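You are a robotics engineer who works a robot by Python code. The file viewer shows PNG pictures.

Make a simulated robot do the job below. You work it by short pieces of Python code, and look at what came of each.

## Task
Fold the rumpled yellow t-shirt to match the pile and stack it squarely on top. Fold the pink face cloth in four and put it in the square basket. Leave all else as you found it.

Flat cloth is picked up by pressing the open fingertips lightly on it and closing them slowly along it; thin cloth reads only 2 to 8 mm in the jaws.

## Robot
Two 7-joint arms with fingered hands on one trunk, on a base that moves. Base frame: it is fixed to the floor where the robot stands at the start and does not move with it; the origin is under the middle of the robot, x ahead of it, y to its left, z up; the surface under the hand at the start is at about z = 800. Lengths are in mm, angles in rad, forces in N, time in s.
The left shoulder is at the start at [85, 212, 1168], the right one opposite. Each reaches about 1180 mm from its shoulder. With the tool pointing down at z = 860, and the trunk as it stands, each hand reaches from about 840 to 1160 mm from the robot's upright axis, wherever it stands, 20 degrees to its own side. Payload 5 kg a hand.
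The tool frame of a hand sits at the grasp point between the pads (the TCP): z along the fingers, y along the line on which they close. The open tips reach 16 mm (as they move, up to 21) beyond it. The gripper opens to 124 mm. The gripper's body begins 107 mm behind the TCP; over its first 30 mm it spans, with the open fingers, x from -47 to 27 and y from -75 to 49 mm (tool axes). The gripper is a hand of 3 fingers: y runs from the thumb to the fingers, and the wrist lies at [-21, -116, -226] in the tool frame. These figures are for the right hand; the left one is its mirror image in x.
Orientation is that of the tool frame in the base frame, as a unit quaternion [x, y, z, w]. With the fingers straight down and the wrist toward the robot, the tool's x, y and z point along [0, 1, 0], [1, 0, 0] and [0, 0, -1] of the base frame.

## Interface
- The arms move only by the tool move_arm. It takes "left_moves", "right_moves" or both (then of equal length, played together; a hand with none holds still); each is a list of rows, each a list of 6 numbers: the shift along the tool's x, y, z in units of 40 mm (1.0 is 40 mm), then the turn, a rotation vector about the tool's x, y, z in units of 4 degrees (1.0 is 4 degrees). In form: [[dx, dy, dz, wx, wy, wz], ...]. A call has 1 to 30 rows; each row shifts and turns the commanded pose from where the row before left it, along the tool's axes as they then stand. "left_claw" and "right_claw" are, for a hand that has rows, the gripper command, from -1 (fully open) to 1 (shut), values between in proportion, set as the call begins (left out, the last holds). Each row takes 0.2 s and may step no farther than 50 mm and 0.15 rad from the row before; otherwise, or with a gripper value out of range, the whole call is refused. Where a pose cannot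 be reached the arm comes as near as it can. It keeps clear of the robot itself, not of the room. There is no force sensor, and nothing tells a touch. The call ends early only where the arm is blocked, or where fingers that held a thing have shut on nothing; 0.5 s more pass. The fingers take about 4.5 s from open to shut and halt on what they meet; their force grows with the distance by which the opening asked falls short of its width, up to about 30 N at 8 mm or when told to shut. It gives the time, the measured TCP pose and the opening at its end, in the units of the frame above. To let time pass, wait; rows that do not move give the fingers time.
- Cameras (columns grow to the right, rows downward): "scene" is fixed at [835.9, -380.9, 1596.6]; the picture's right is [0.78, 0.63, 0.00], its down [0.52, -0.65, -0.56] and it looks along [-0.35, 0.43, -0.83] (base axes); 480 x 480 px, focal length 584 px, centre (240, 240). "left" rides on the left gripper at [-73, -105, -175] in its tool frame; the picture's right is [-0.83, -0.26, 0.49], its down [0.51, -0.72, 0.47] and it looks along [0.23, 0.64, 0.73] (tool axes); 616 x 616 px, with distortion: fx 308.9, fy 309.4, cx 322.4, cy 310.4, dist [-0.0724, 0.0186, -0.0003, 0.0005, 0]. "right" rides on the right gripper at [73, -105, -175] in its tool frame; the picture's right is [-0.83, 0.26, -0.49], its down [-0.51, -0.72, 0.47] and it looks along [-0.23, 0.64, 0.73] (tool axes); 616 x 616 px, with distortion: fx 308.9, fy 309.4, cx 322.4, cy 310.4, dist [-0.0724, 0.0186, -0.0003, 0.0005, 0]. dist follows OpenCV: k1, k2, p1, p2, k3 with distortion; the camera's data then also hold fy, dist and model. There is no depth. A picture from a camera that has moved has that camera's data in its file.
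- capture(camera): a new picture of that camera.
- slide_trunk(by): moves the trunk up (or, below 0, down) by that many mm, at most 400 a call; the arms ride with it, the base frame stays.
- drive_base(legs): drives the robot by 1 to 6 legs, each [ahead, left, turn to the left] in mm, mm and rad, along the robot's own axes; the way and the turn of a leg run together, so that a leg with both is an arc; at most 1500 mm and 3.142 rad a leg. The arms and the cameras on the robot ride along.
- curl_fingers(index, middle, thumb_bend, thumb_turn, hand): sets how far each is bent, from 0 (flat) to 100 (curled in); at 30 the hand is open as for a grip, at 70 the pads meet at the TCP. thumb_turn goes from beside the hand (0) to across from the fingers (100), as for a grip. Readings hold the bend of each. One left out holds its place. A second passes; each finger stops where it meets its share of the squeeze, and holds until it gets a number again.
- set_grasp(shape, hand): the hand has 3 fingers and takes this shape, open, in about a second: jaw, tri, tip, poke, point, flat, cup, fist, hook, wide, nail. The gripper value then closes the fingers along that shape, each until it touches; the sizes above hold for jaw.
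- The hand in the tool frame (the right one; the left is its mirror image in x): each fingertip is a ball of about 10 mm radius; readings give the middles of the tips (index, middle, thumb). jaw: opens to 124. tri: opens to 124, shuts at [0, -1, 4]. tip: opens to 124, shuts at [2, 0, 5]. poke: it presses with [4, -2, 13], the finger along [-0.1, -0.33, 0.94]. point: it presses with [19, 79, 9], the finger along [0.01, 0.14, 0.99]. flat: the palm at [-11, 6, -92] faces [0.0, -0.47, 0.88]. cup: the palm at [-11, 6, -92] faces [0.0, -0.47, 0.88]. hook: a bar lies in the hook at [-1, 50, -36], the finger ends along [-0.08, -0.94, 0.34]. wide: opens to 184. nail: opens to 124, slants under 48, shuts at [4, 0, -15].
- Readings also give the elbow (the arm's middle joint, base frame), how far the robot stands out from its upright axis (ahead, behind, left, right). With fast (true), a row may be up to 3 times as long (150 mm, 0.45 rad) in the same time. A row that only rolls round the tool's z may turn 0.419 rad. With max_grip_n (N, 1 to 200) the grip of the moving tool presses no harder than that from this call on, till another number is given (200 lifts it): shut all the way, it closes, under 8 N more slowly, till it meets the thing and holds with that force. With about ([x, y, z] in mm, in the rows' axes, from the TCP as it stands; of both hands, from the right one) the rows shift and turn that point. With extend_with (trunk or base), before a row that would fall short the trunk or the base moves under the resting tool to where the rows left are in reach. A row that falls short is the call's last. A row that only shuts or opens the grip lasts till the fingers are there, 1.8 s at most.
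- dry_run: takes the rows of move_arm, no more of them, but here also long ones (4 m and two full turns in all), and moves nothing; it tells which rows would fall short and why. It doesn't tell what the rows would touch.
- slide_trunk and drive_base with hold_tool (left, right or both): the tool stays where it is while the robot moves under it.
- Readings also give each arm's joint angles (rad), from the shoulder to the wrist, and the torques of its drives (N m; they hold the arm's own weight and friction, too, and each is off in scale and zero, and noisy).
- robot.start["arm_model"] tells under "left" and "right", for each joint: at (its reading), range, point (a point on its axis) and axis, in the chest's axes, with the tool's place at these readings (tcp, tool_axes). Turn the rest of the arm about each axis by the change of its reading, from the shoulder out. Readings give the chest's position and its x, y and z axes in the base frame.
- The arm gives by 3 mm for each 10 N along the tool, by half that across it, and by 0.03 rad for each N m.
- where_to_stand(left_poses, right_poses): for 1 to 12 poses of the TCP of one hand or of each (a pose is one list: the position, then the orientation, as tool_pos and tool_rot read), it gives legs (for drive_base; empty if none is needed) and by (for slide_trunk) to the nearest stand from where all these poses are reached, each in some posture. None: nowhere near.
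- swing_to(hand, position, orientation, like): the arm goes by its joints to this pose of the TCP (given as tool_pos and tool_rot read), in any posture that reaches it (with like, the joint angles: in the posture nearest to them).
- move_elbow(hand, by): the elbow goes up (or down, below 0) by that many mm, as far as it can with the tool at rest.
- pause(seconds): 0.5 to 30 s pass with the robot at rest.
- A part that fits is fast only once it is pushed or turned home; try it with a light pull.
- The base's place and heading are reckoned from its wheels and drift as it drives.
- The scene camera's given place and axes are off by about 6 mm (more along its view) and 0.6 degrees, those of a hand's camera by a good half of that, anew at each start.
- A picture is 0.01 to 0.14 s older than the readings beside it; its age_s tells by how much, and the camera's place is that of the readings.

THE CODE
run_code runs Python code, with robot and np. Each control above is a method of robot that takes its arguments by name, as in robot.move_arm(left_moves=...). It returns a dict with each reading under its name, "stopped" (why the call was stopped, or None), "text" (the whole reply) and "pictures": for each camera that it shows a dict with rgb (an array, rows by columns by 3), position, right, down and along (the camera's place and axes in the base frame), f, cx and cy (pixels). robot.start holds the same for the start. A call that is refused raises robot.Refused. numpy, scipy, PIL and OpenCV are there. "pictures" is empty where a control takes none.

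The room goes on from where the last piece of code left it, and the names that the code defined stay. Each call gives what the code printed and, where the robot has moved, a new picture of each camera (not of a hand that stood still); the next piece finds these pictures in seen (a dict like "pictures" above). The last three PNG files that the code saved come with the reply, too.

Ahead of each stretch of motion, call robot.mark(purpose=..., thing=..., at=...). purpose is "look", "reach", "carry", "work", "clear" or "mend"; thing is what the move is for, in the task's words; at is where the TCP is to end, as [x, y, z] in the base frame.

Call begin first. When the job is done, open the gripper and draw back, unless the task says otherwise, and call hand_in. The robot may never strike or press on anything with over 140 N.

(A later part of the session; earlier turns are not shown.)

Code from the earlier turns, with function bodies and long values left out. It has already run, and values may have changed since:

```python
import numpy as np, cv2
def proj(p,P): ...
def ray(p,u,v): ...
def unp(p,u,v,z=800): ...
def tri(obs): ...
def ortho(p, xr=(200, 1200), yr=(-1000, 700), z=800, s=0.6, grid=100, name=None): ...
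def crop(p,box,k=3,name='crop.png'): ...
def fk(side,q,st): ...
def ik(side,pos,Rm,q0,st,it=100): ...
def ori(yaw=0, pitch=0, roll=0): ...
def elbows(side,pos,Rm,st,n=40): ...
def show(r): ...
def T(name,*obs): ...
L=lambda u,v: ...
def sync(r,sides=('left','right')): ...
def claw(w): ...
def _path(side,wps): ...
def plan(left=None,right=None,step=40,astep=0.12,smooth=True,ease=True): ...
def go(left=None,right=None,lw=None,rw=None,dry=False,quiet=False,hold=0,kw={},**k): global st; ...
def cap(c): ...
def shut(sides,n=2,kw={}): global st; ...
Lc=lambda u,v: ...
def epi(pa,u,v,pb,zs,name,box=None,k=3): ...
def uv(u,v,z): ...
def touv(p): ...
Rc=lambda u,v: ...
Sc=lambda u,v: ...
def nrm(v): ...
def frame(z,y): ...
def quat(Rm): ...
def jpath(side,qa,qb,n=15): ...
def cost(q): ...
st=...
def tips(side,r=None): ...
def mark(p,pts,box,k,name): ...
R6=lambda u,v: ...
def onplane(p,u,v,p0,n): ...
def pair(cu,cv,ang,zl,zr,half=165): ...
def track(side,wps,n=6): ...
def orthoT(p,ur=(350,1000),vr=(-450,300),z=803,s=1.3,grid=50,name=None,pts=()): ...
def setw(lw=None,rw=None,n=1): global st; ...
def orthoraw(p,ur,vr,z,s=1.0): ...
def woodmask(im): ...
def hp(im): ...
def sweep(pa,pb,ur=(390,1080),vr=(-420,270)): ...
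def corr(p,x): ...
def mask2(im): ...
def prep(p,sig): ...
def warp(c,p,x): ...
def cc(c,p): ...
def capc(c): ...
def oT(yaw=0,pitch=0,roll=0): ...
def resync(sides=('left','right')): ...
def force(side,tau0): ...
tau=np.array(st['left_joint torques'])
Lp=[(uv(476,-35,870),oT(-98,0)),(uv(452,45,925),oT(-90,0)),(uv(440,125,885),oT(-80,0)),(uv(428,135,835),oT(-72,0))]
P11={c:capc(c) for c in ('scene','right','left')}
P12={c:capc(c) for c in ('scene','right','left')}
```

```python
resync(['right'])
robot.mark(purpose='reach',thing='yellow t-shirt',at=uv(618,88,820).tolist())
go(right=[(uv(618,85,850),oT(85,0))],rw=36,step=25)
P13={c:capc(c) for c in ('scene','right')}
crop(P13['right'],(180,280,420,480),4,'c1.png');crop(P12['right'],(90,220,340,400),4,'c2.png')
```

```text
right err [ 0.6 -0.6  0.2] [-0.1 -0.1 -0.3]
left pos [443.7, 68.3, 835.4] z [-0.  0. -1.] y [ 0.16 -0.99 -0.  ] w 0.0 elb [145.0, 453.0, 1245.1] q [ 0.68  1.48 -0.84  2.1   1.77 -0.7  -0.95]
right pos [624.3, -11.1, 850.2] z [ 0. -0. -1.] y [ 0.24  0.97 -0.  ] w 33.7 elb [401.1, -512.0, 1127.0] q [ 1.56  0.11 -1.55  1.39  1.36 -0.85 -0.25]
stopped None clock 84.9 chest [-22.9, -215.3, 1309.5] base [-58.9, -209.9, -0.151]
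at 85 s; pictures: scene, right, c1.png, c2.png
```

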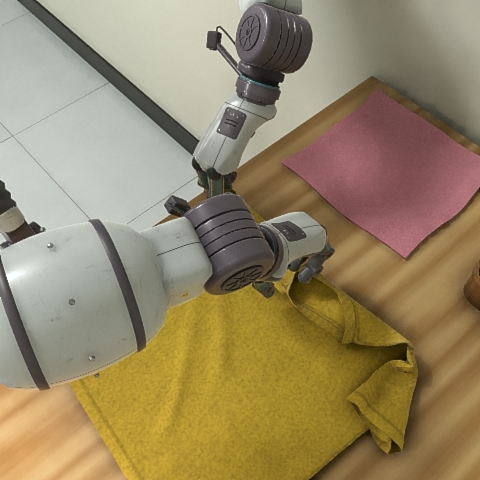

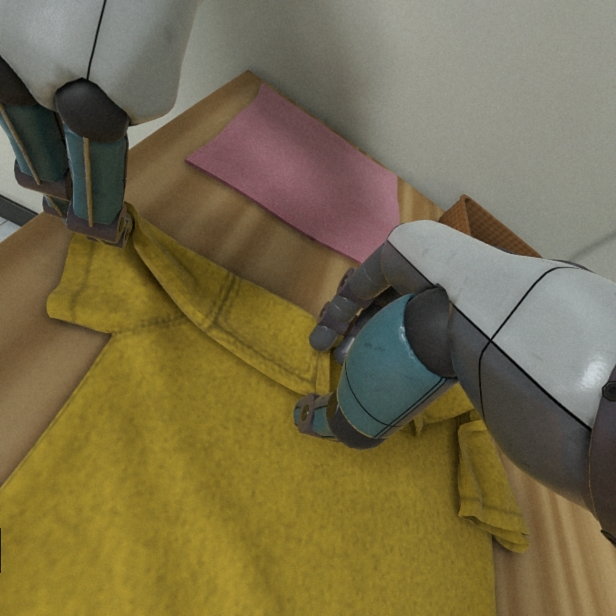

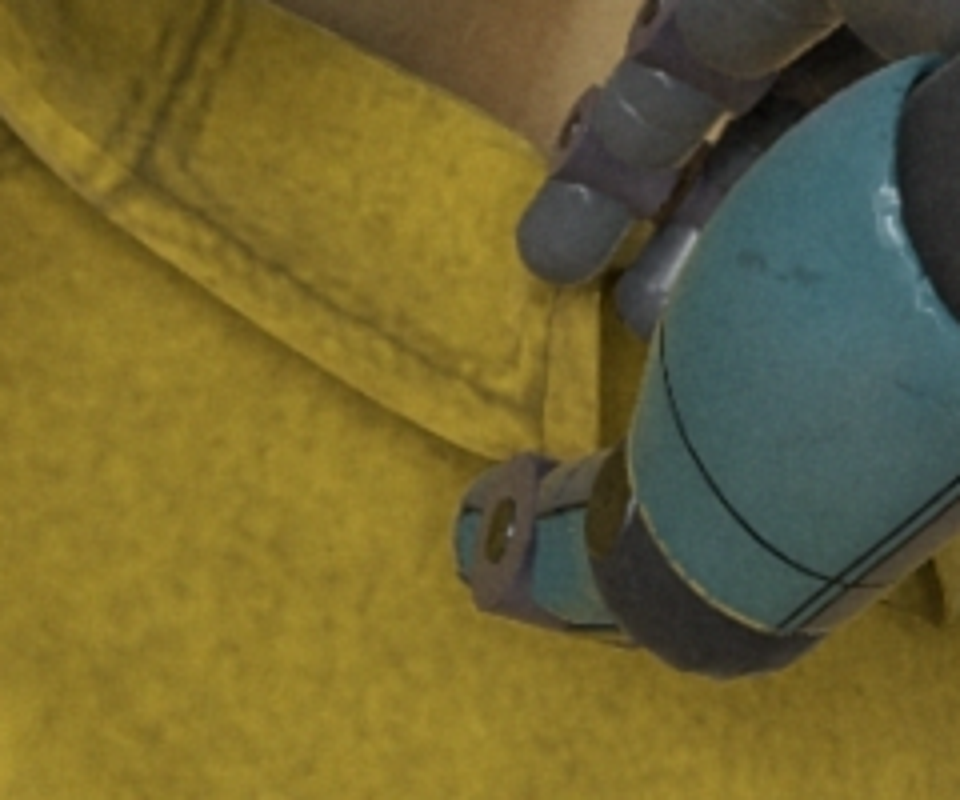

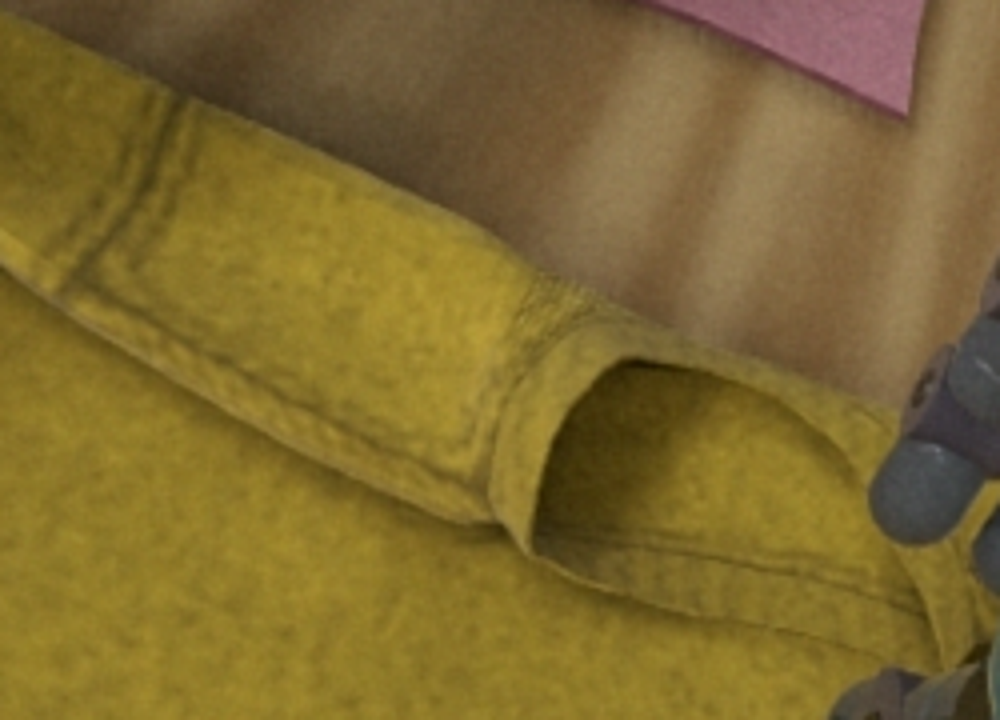

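```python
a=lambda u,v:(P13['right'],180+u/4-.4,280+v/4-.4);b=lambda u,v:(P12['right'],90+u/4-.4,220+v/4-.4)
for n,o in [('armhole x',(a(137,175),b(75,280))),('collar x',(a(545,415),b(490,495))),('stitch corner',(a(510,385),b(470,470))),('armhole top',(a(205,5),b(165,125))),('pink',((P13['right'],186,161),(P12['right'],96,141)))]:
    X,e=tri(o);print(n,touv(X).round(),e)
```

```text
armhole x [531.  95. 820.] [0.8, 0.8]
collar x [620.  84. 820.] [1.6, 1.6]
stitch corner [615.  91. 811.] [1.3, 1.3]
armhole top [527. 138. 818.] [0.5, 0.5]
pink [430. 262. 802.] [0.0, 0.0]
at 85 s; pictures: none, as the robot has not moved
```

```python
robot.mark(purpose='reach',thing='yellow t-shirt',at=uv(608,87,818).tolist())
go(right=[(uv(608,87,818),oT(85,0))],step=15,quiet=True)
shut(['right'],1)
robot.mark(purpose='work',thing='yellow t-shirt',at=uv(608,215,830).tolist())
go(right=[uv(608,100,850),uv(609,130,872)],step=18)
p=capc('right');crop(p,(100,220,500,560),2,'c1.png')
```

```text
stopped None [('right', 0.0, [[9.4, 1.6, 5.3], [-17.9, 1.1, 4.0], [-0.1, -5.7, 3.8]])] 88.4
right err [-0.1 -0.8  0.4] [0.  0.1 0.2]
left pos [443.8, 68.1, 835.4] z [-0.  0. -1.] y [ 0.16 -0.99 -0.  ] w 0.0 elb [145.0, 453.0, 1245.1] q [ 0.68  1.48 -0.84  2.1   1.77 -0.7  -0.95]
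right pos [621.6, 34.5, 872.4] z [-0.  0. -1.] y [ 0.23  0.97 -0.  ] w 0.0 elb [409.9, -473.1, 1136.1] q [ 1.57  0.03 -1.54  1.34  1.35 -0.88 -0.22]
stopped None clock 90.0 chest [-23.1, -215.3, 1310.4] base [-58.9, -210.0, -0.151]
at 90 s; pictures: scene, right, c1.png
```

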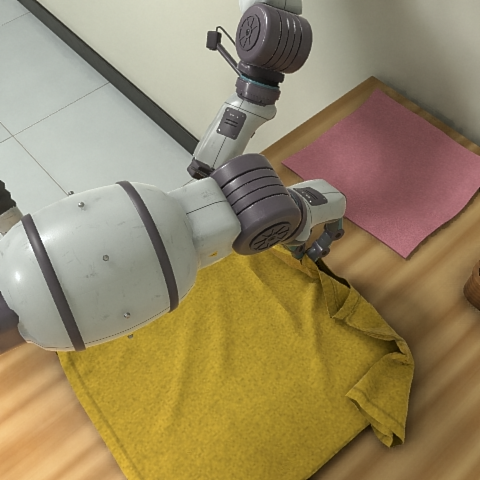

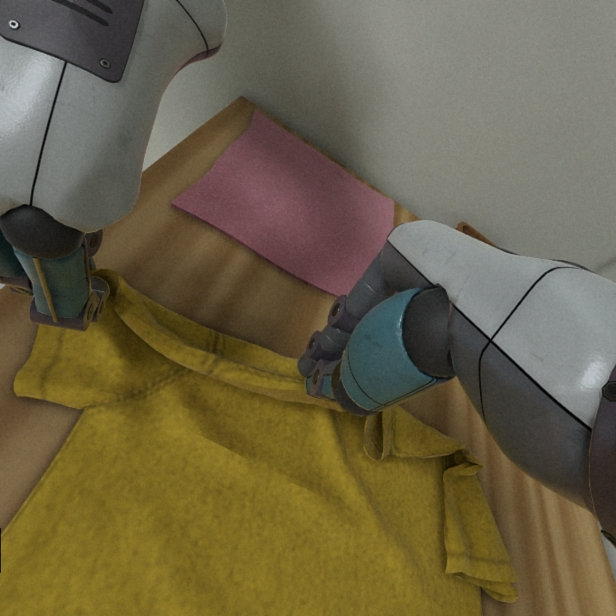

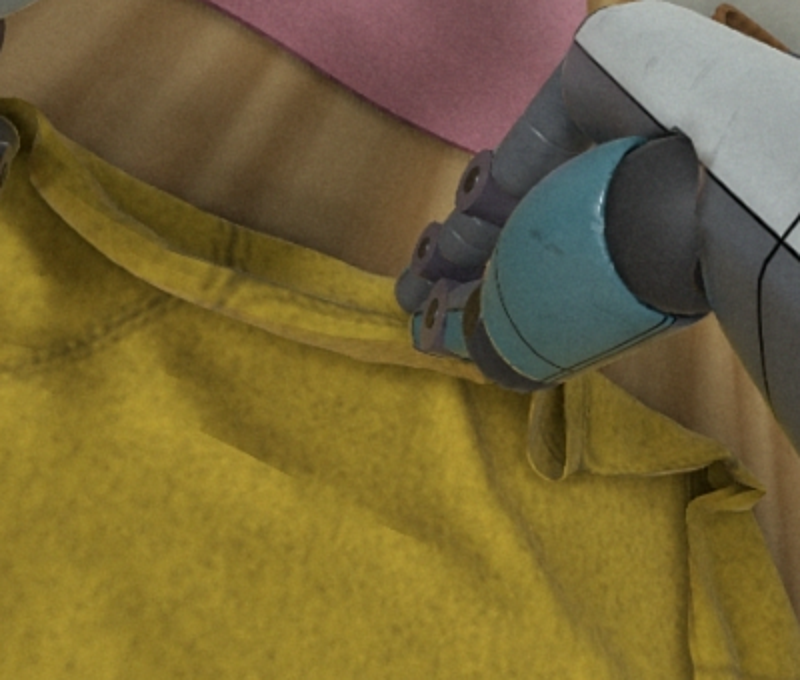

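```python
robot.mark(purpose='work',thing='yellow t-shirt',at=uv(606,228,826).tolist())
go(right=[uv(608,190,864),uv(606,228,826)],step=18)
P14={c:capc(c) for c in ('scene','right','left')}
orthoT(P14['right'],(380,920),(-100,300),804,2,50,'c1.png');orthoT(P14['scene'],z=804,name='c2.png')
```

```text
right err [-0.8 -0.2 -0.4] [-0.1  0.1  0.2]
left pos [443.7, 68.2, 835.2] z [-0.  0. -1.] y [ 0.16 -0.99 -0.  ] w 0.0 elb [145.0, 453.0, 1245.1] q [ 0.68  1.48 -0.84  2.1   1.77 -0.7  -0.95]
right pos [632.9, 132.4, 825.6] z [-0. -0. -1.] y [ 0.23  0.97 -0.  ] w 0.0 elb [401.1, -359.9, 1119.9] q [ 1.52 -0.21 -1.56  1.03  1.37 -0.82 -0.31]
stopped None clock 92.1 chest [-23.0, -215.0, 1310.5] base [-58.9, -209.9, -0.151]
at 92 s; pictures: scene, right, c1.png, c2.png
```

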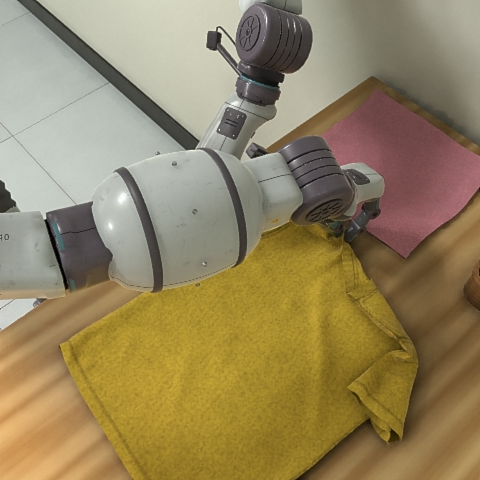

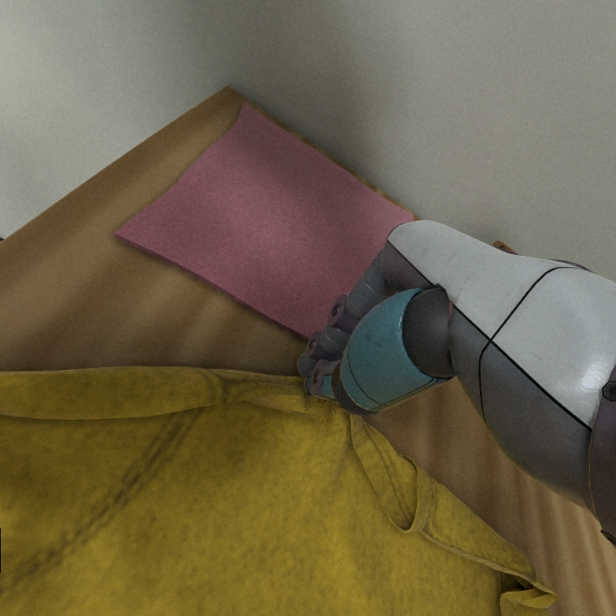

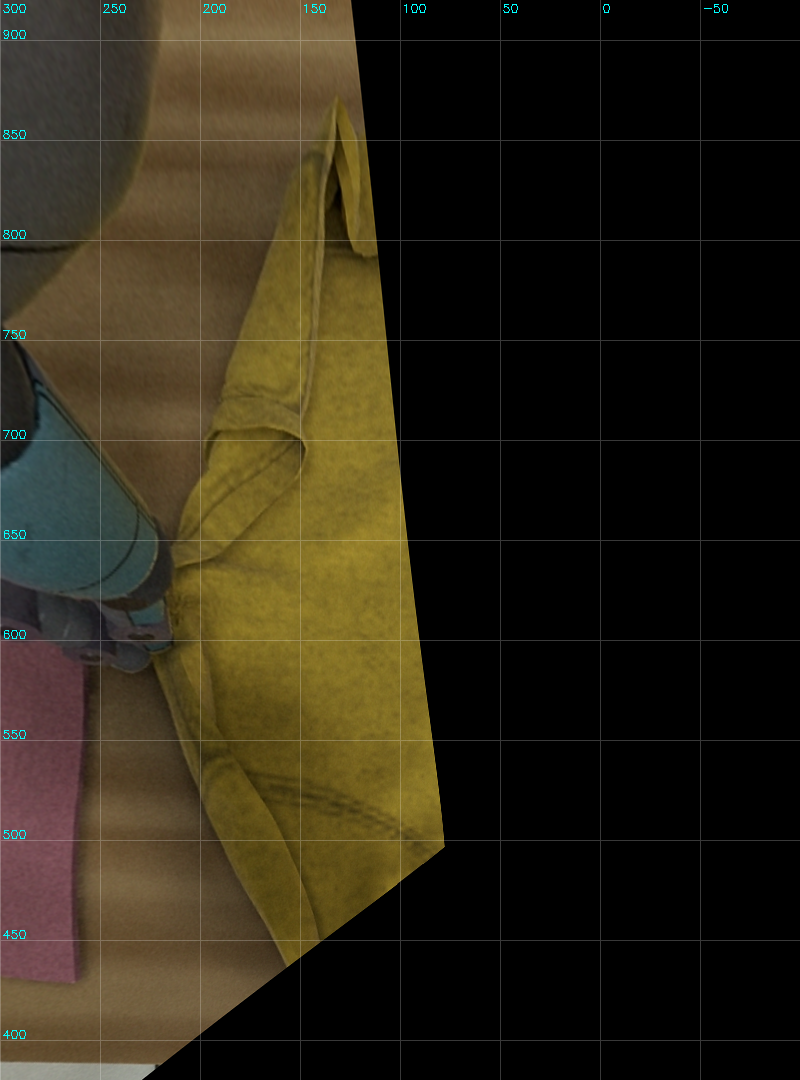

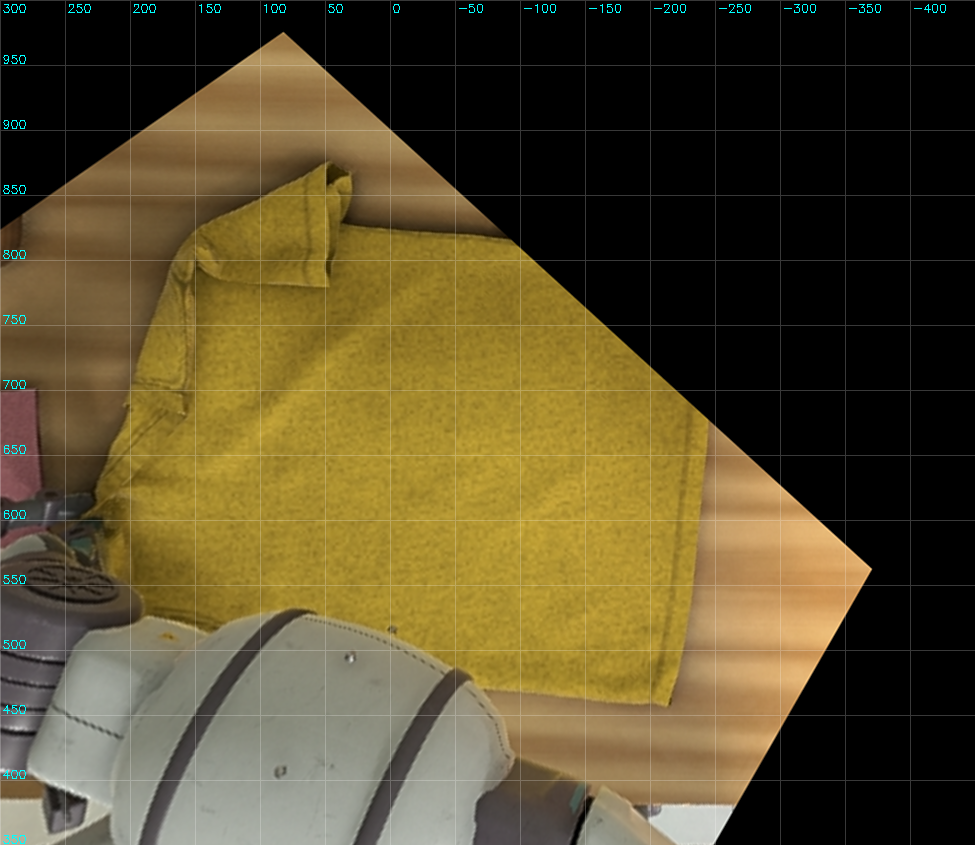

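```python
robot.mark(purpose='reach',thing='yellow t-shirt',at=uv(722,160,818).tolist())
setw(rw=24);resync(['right'])
go(right=[uv(610,222,862),(uv(690,175,868),oT(80,0)),(uv(722,158,850),oT(78,0))],rw=36,step=25)
P15={c:capc(c) for c in ('scene','right')}
crop(P15['right'],(180,280,420,480),4,'c1.png');crop(P14['right'],(330,400,580,616),4,'c2.png');orthoT(P15['right'],(400,920),(-100,300),815,2,50,'c3.png',[touv(t) for t in tips('right')])
```

```text
right err [ 0.4  0.1 -0.5] [-0.1  0.5  0.2]
left pos [443.7, 68.4, 835.3] z [-0.  0. -1.] y [ 0.16 -0.99 -0.  ] w 0.0 elb [145.0, 453.0, 1245.1] q [ 0.68  1.48 -0.84  2.1   1.77 -0.7  -0.95]
right pos [738.1, 45.8, 849.5] z [-0.01 -0.   -1.  ] y [ 0.35  0.94 -0.01] w 34.6 elb [411.1, -380.8, 1138.0] q [ 1.56 -0.17 -1.46  0.85  1.45 -0.87 -0.46]
stopped None clock 95.4 chest [-23.1, -214.9, 1310.5] base [-58.8, -209.9, -0.151]
at 95 s; pictures: scene, right, c1.png, c2.png, c3.png
```

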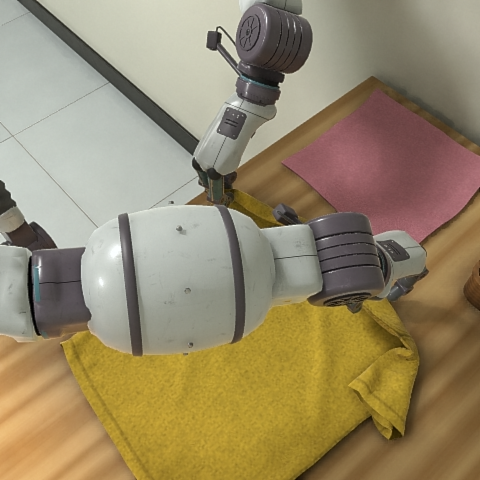

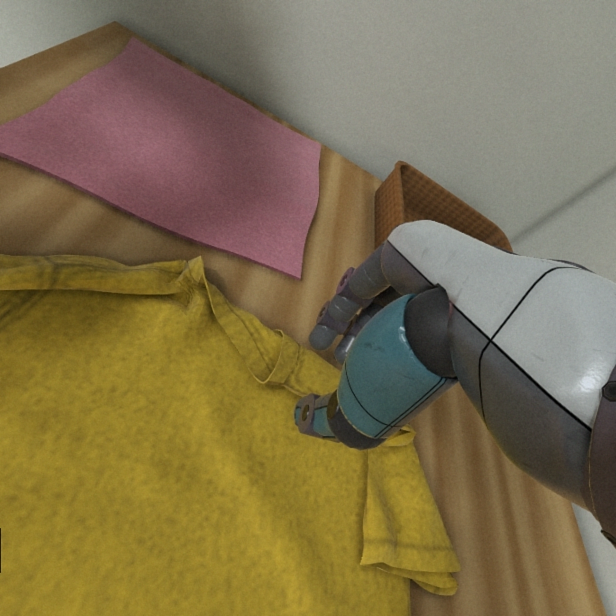

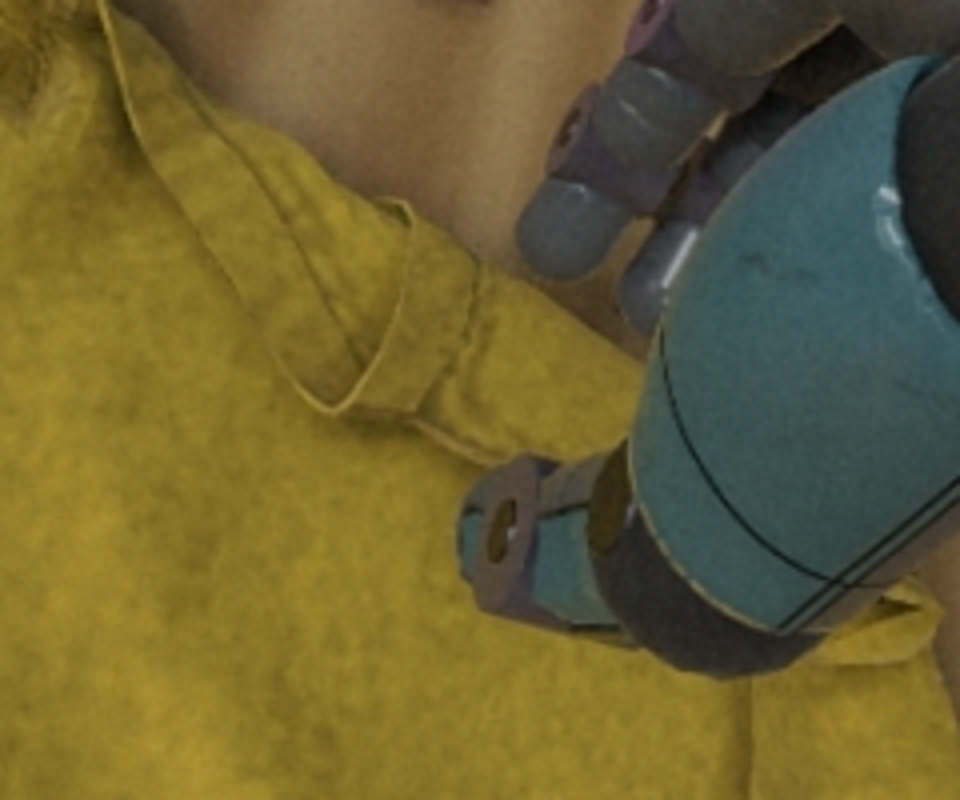

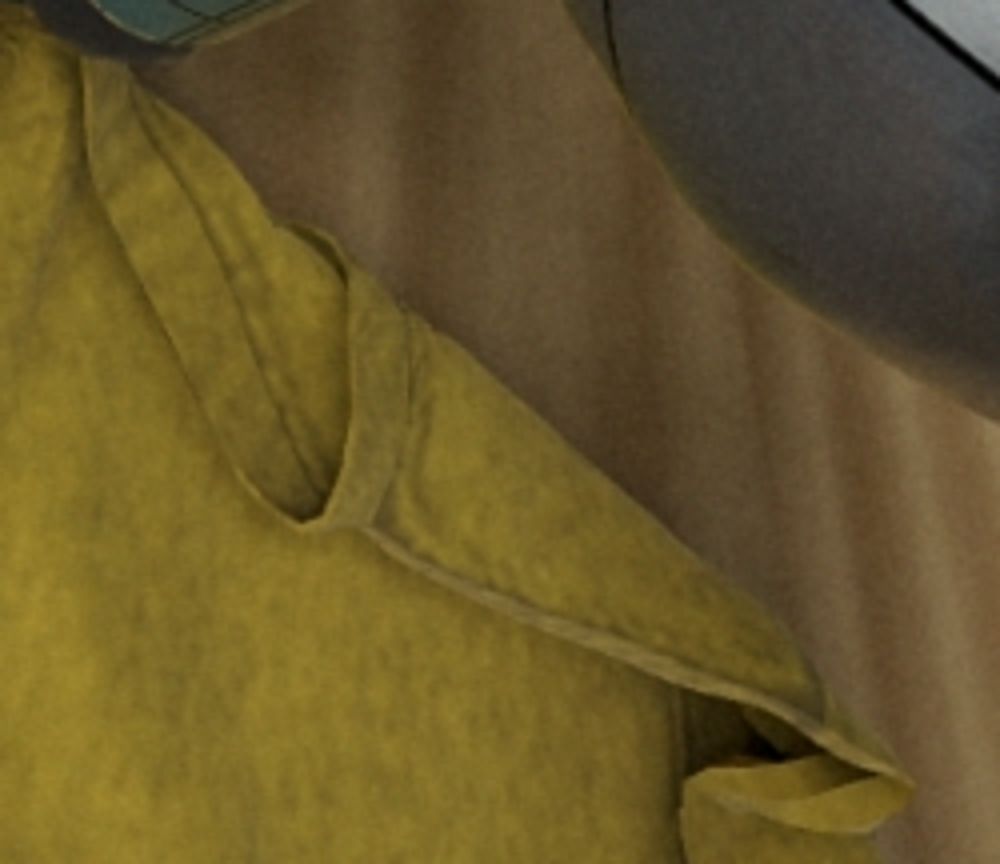

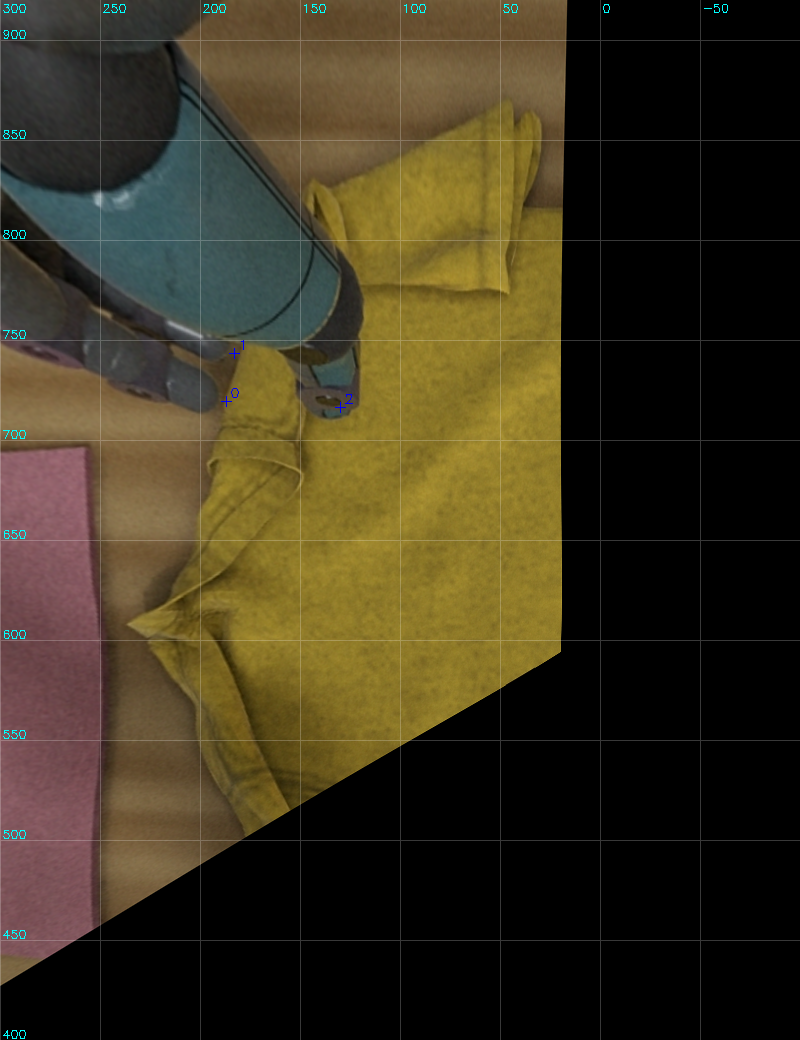

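```python
resync(['right'])
robot.mark(purpose='reach',thing='yellow t-shirt',at=uv(708,157,817).tolist())
go(right=[(uv(708,157,817),oT(85,0))],rw=26,step=12,quiet=True)
shut(['right'],1)
robot.mark(purpose='work',thing='yellow t-shirt',at=uv(728,222,824).tolist())
go(right=[uv(710,166,842),uv(720,198,850),uv(728,222,824)],step=16)
P16={c:capc(c) for c in ('scene','right')}
orthoT(P16['right'],(400,920),(-100,300),808,2,50,'c1.png')
```

```text
stopped None [('right', 0.0, [[9.3, 2.9, 5.4], [-16.9, 3.9, 3.7], [-0.9, -8.0, 4.1]])] 98.9
right err [-3.9 -6.2 11.8] [-0.1  0.1 -0.1]
left pos [443.3, 68.2, 835.1] z [-0.  0. -1.] y [ 0.16 -0.99 -0.  ] w 0.0 elb [145.0, 453.0, 1245.1] q [ 0.68  1.48 -0.84  2.1   1.77 -0.7  -0.95]
right pos [749.5, 101.8, 835.8] z [-0. -0. -1.] y [ 0.24  0.97 -0.  ] w 0.0 elb [393.9, -267.8, 1166.0] q [ 1.61 -0.41 -1.58  0.42  1.81 -0.86 -0.84]
stopped None clock 100.8 chest [-22.8, -215.4, 1309.7] base [-58.9, -209.9, -0.151]
at 101 s; pictures: scene, right, c1.png
```

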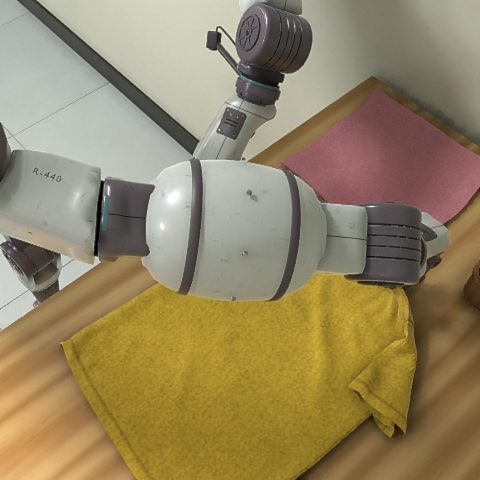

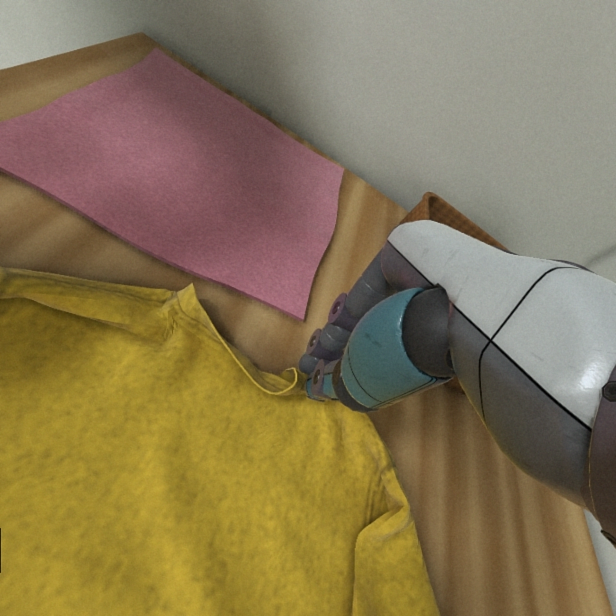

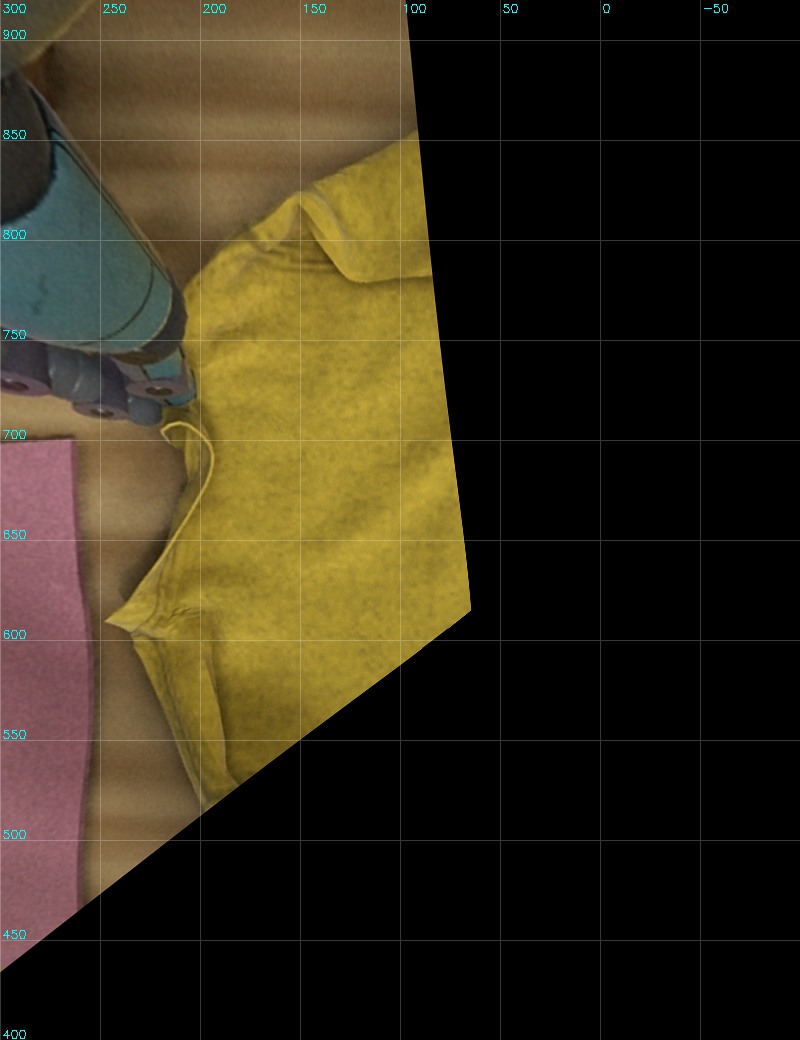

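```python
resync(['right'])
robot.mark(purpose='reach',thing='yellow t-shirt',at=uv(472,-195,812).tolist())
setw(rw=22);print(st['right_tool_pos']);resync(['right'])
go(right=[(uv(720,208,885),oT(80,0)),(uv(600,0,930),oT(40,0)),(uv(475,-195,875),oT(0,0))],rw=32,step=38)
P17={c:capc(c) for c in ('scene','right','left')}
orthoT(P17['scene'],z=803,name='c1.png');orthoT(P17['right'],z=803,name='c2.png')
```

```text
[749.5, 101.7, 835.5]
right err [-0.3 -0.6  1.1] [ 0.3 -0.2  0. ]
left pos [443.7, 68.0, 835.6] z [-0.  0. -1.] y [ 0.16 -0.99 -0.  ] w 0.0 elb [145.0, 453.0, 1245.1] q [ 0.68  1.48 -0.84  2.1   1.77 -0.7  -0.95]
right pos [439.3, -266.0, 876.1] z [ 0.    0.01 -1.  ] y [ 0.99 -0.15  0.  ] w 32.3 elb [309.9, -711.9, 1136.0] q [ 1.54  0.57 -1.72  2.31  0.44 -1.65  1.76]
stopped None clock 105.8 chest [-23.0, -215.4, 1310.5] base [-58.8, -209.9, -0.151]
at 106 s; pictures: scene, right, c1.png, c2.png
```

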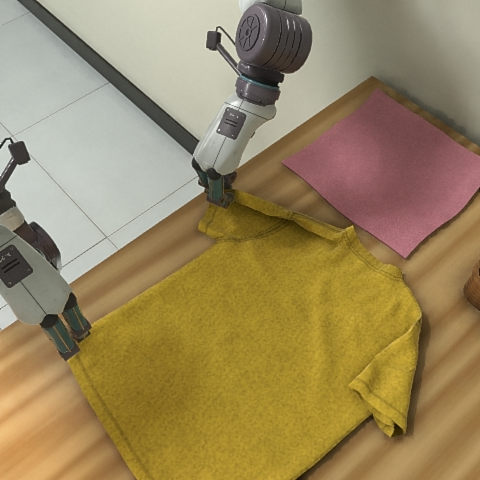

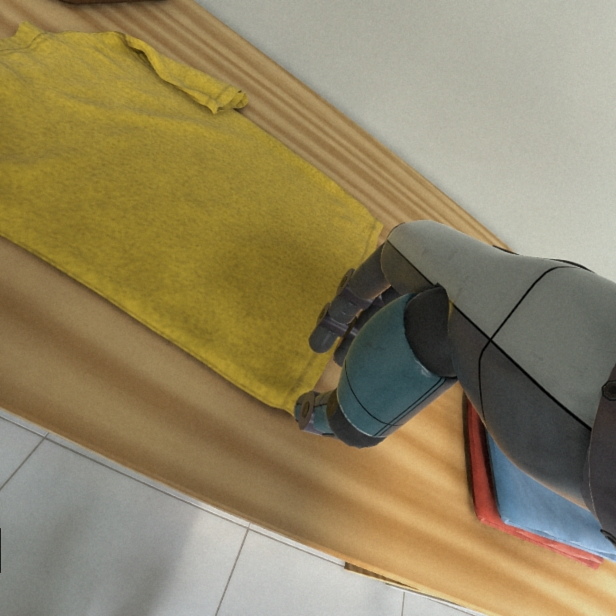

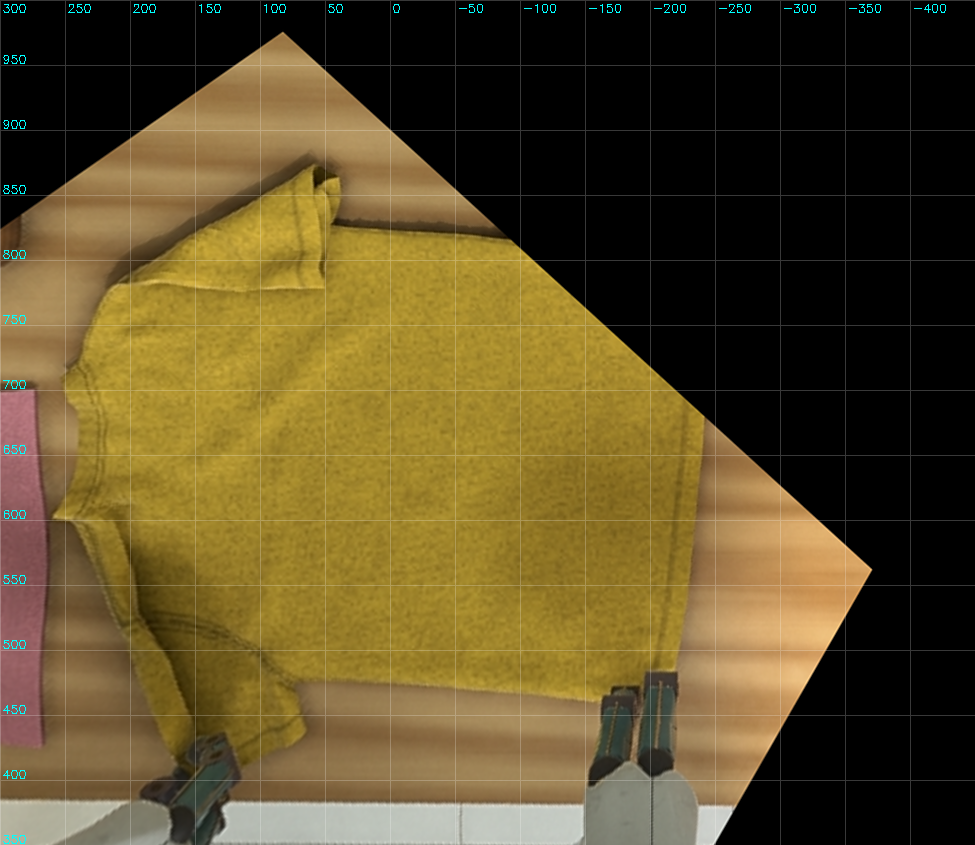

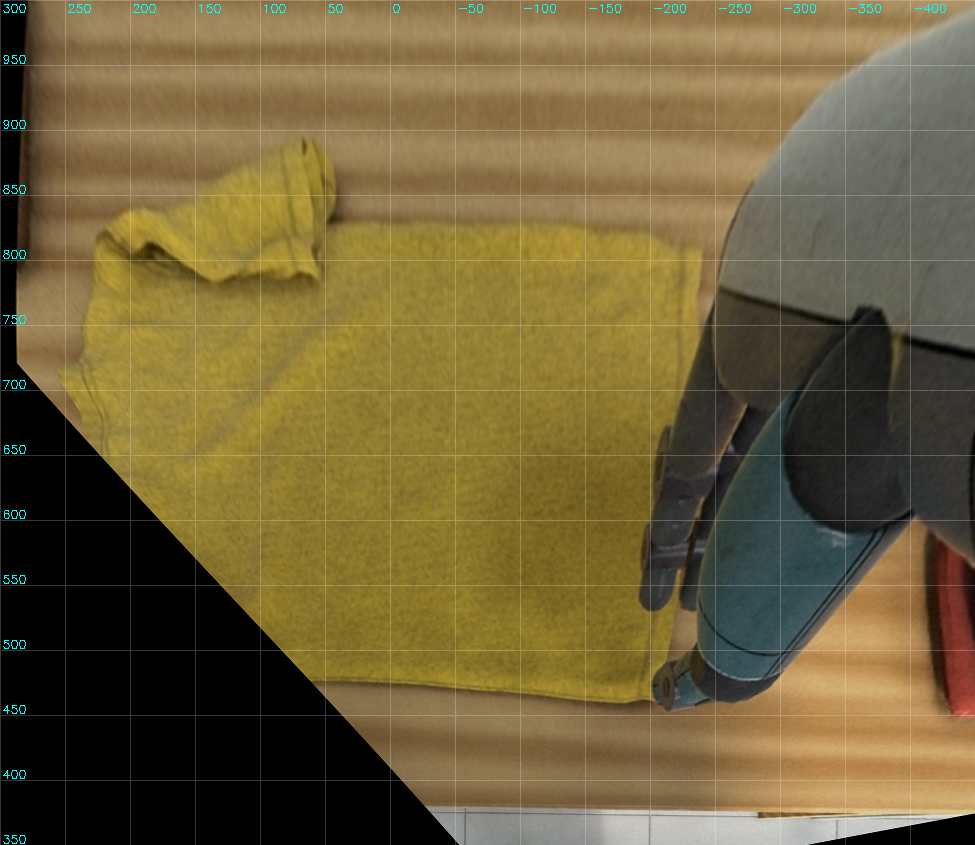

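```python
crop(P17['scene'],(185,170,385,290),5,'c1.png');crop(P16['right'],(0,240,240,380),4,'c2.png');crop(P17['left'],(100,300,380,500),4,'c3.png')
```

```text
at 106 s; pictures: c1.png, c2.png, c3.png
```

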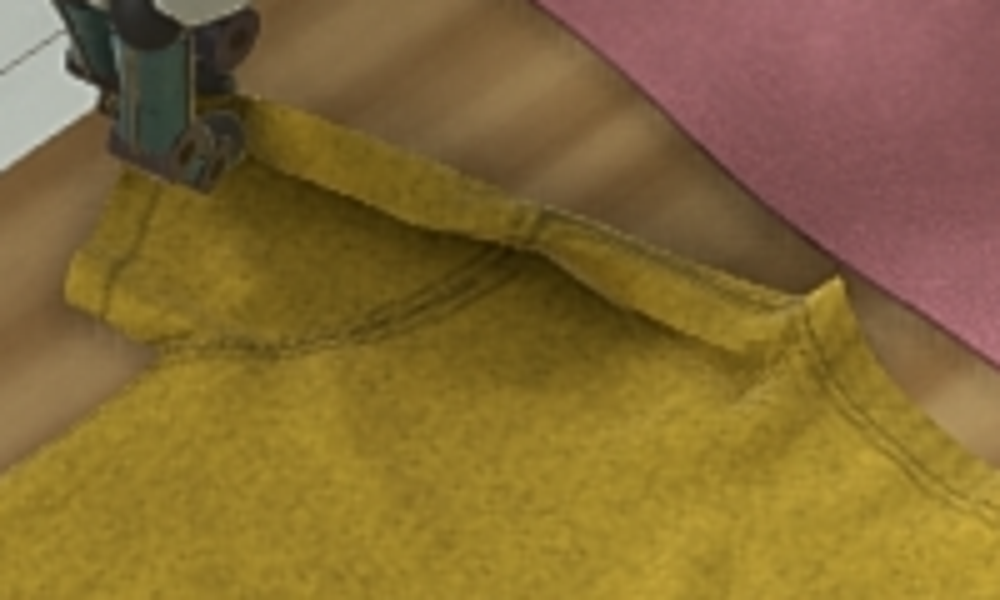

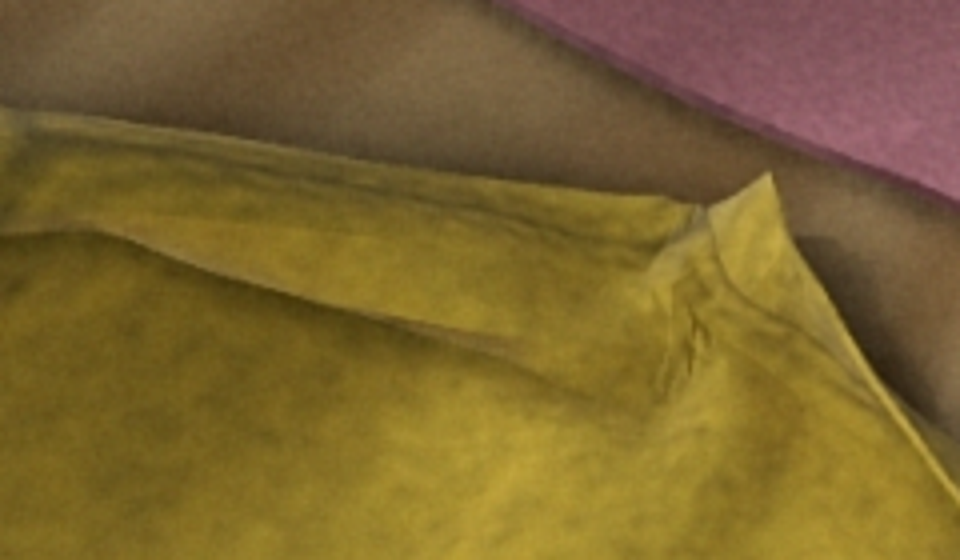

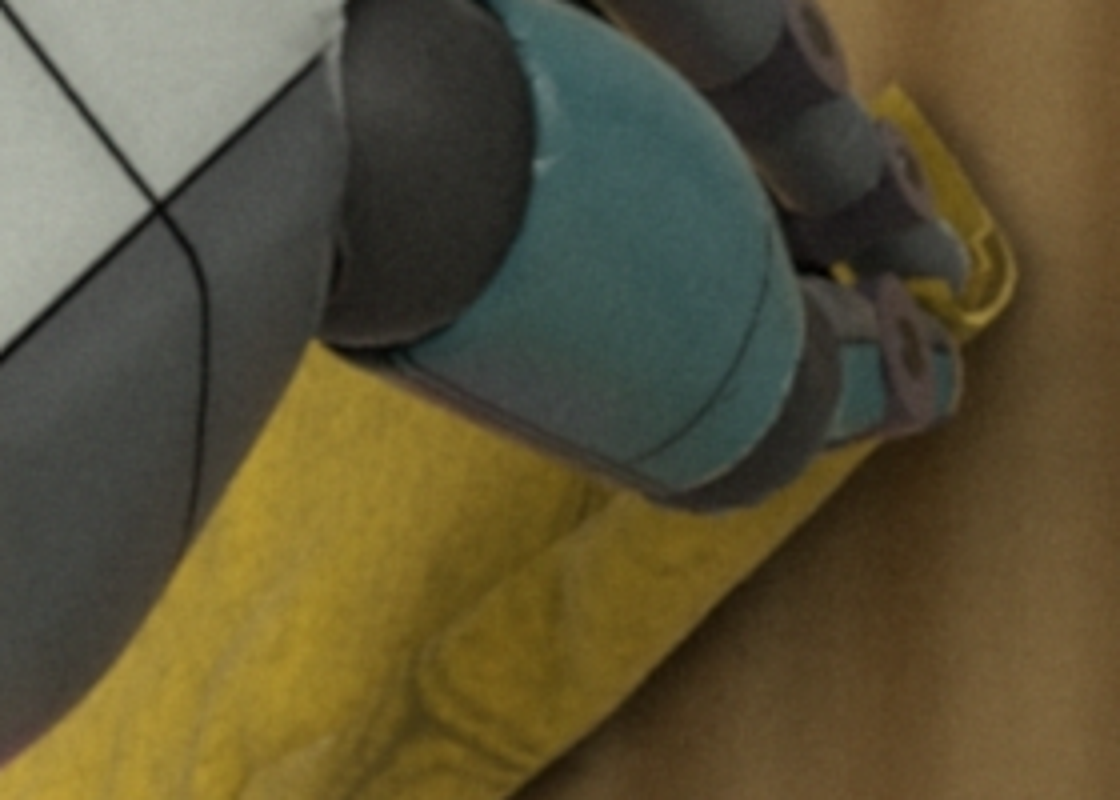

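```python
def touch(side,p_uv,Rm=None,z0=822,zs=(815,812,809,806),F=4.0):
    go(**{side:[(uv(p_uv[0],p_uv[1],z0),Rm)]},step=18,quiet=True);tau=np.array(st[side+'_joint torques']);off=st[side+'_tool_pos'][2]-z0
    for z in zs:
        go(**{side:[uv(p_uv[0],p_uv[1],z)]},quiet=True);f=force(side,tau)
        print(z,touv(st[side+'_tool_pos']).round(1),round(off,1),f.round(1))
        if f[2]>F and st[side+'_tool_pos'][2]-z-off>0.8: break
resync(['right'])
robot.mark(purpose='reach',thing='yellow t-shirt',at=uv(473,-187,812).tolist())
touch('right',(473,-187),oT(0),zs=(813,810,807))
p=capc('right');crop(p,(200,280,440,480),4,'c1.png');print(st['right_fingertips'])
```

```text
813 [ 473.7 -186.6  817.1] -0.7 [ 0.6 -2.4 11.6]
[[8.5, 24.6, 4.8], [-16.4, 24.2, 3.5], [0.3, -27.6, 3.4]]
at 108 s; pictures: scene, right, c1.png
```

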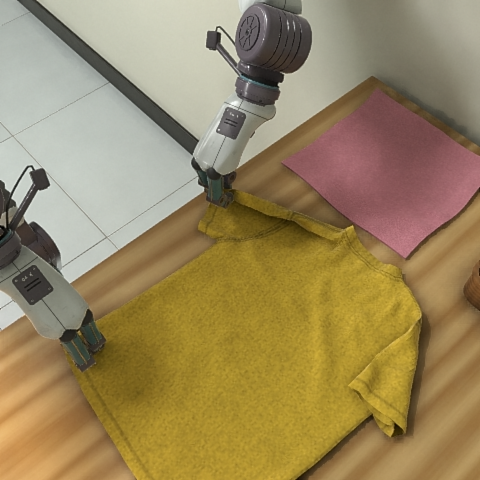

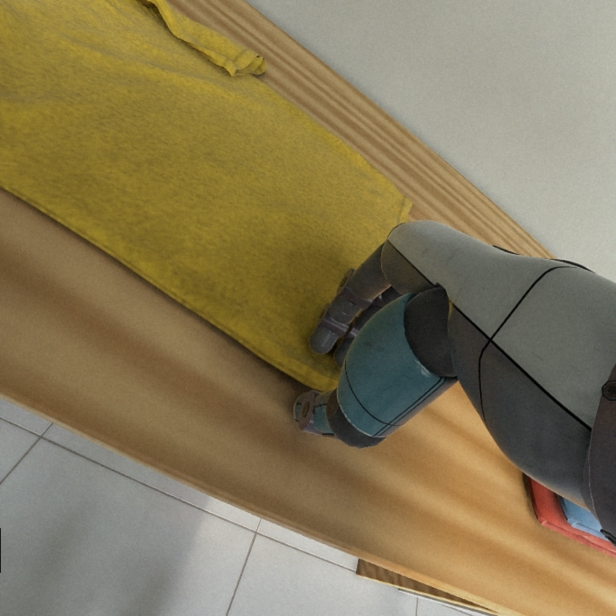

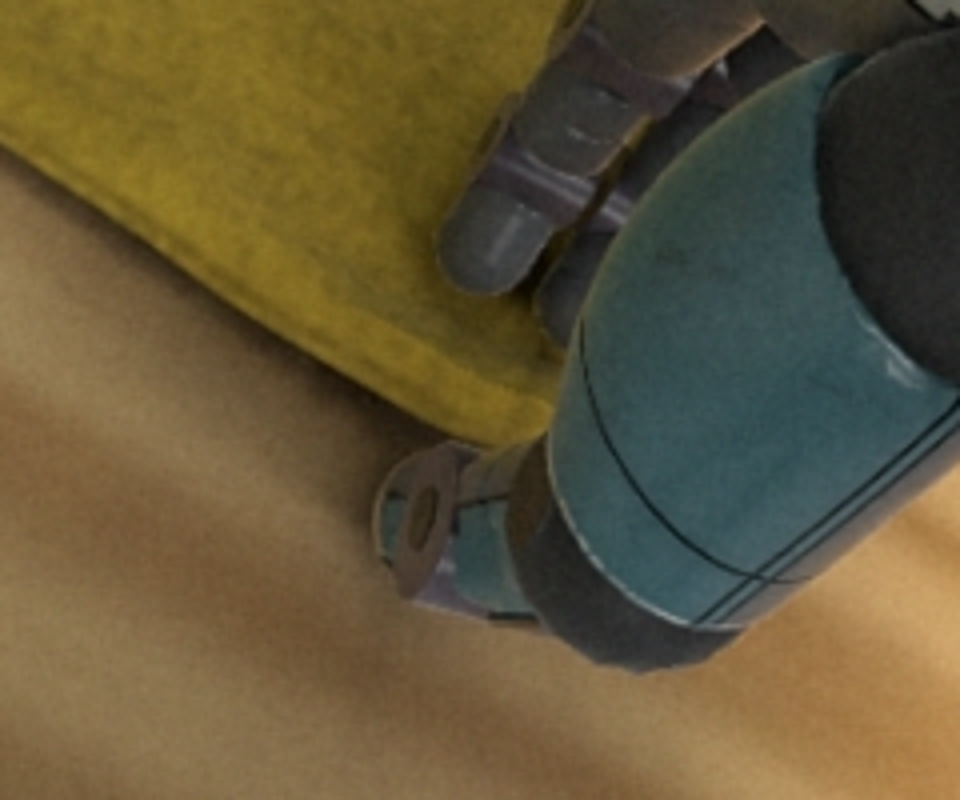

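```python
robot.mark(purpose='reach',thing='yellow t-shirt',at=uv(473,-187,815.5).tolist())
go(right=[uv(473,-187,815.5)],rw=0,hold=8,quiet=True)
print(st['right_gripper_width'],st['right_fingertips'],st['right_tool_pos'])
crop(cap('right'),(200,280,440,480),4,'c1.png');crop(cap('scene'),(30,290,170,410),6,'c2.png')
```

```text
0.0 [[8.8, 5.6, 4.7], [-16.2, 5.2, 3.4], [-2.5, -6.7, 4.1]] [439.6, -256.0, 817.4]
at 111 s; pictures: scene, right, c1.png, c2.png
```

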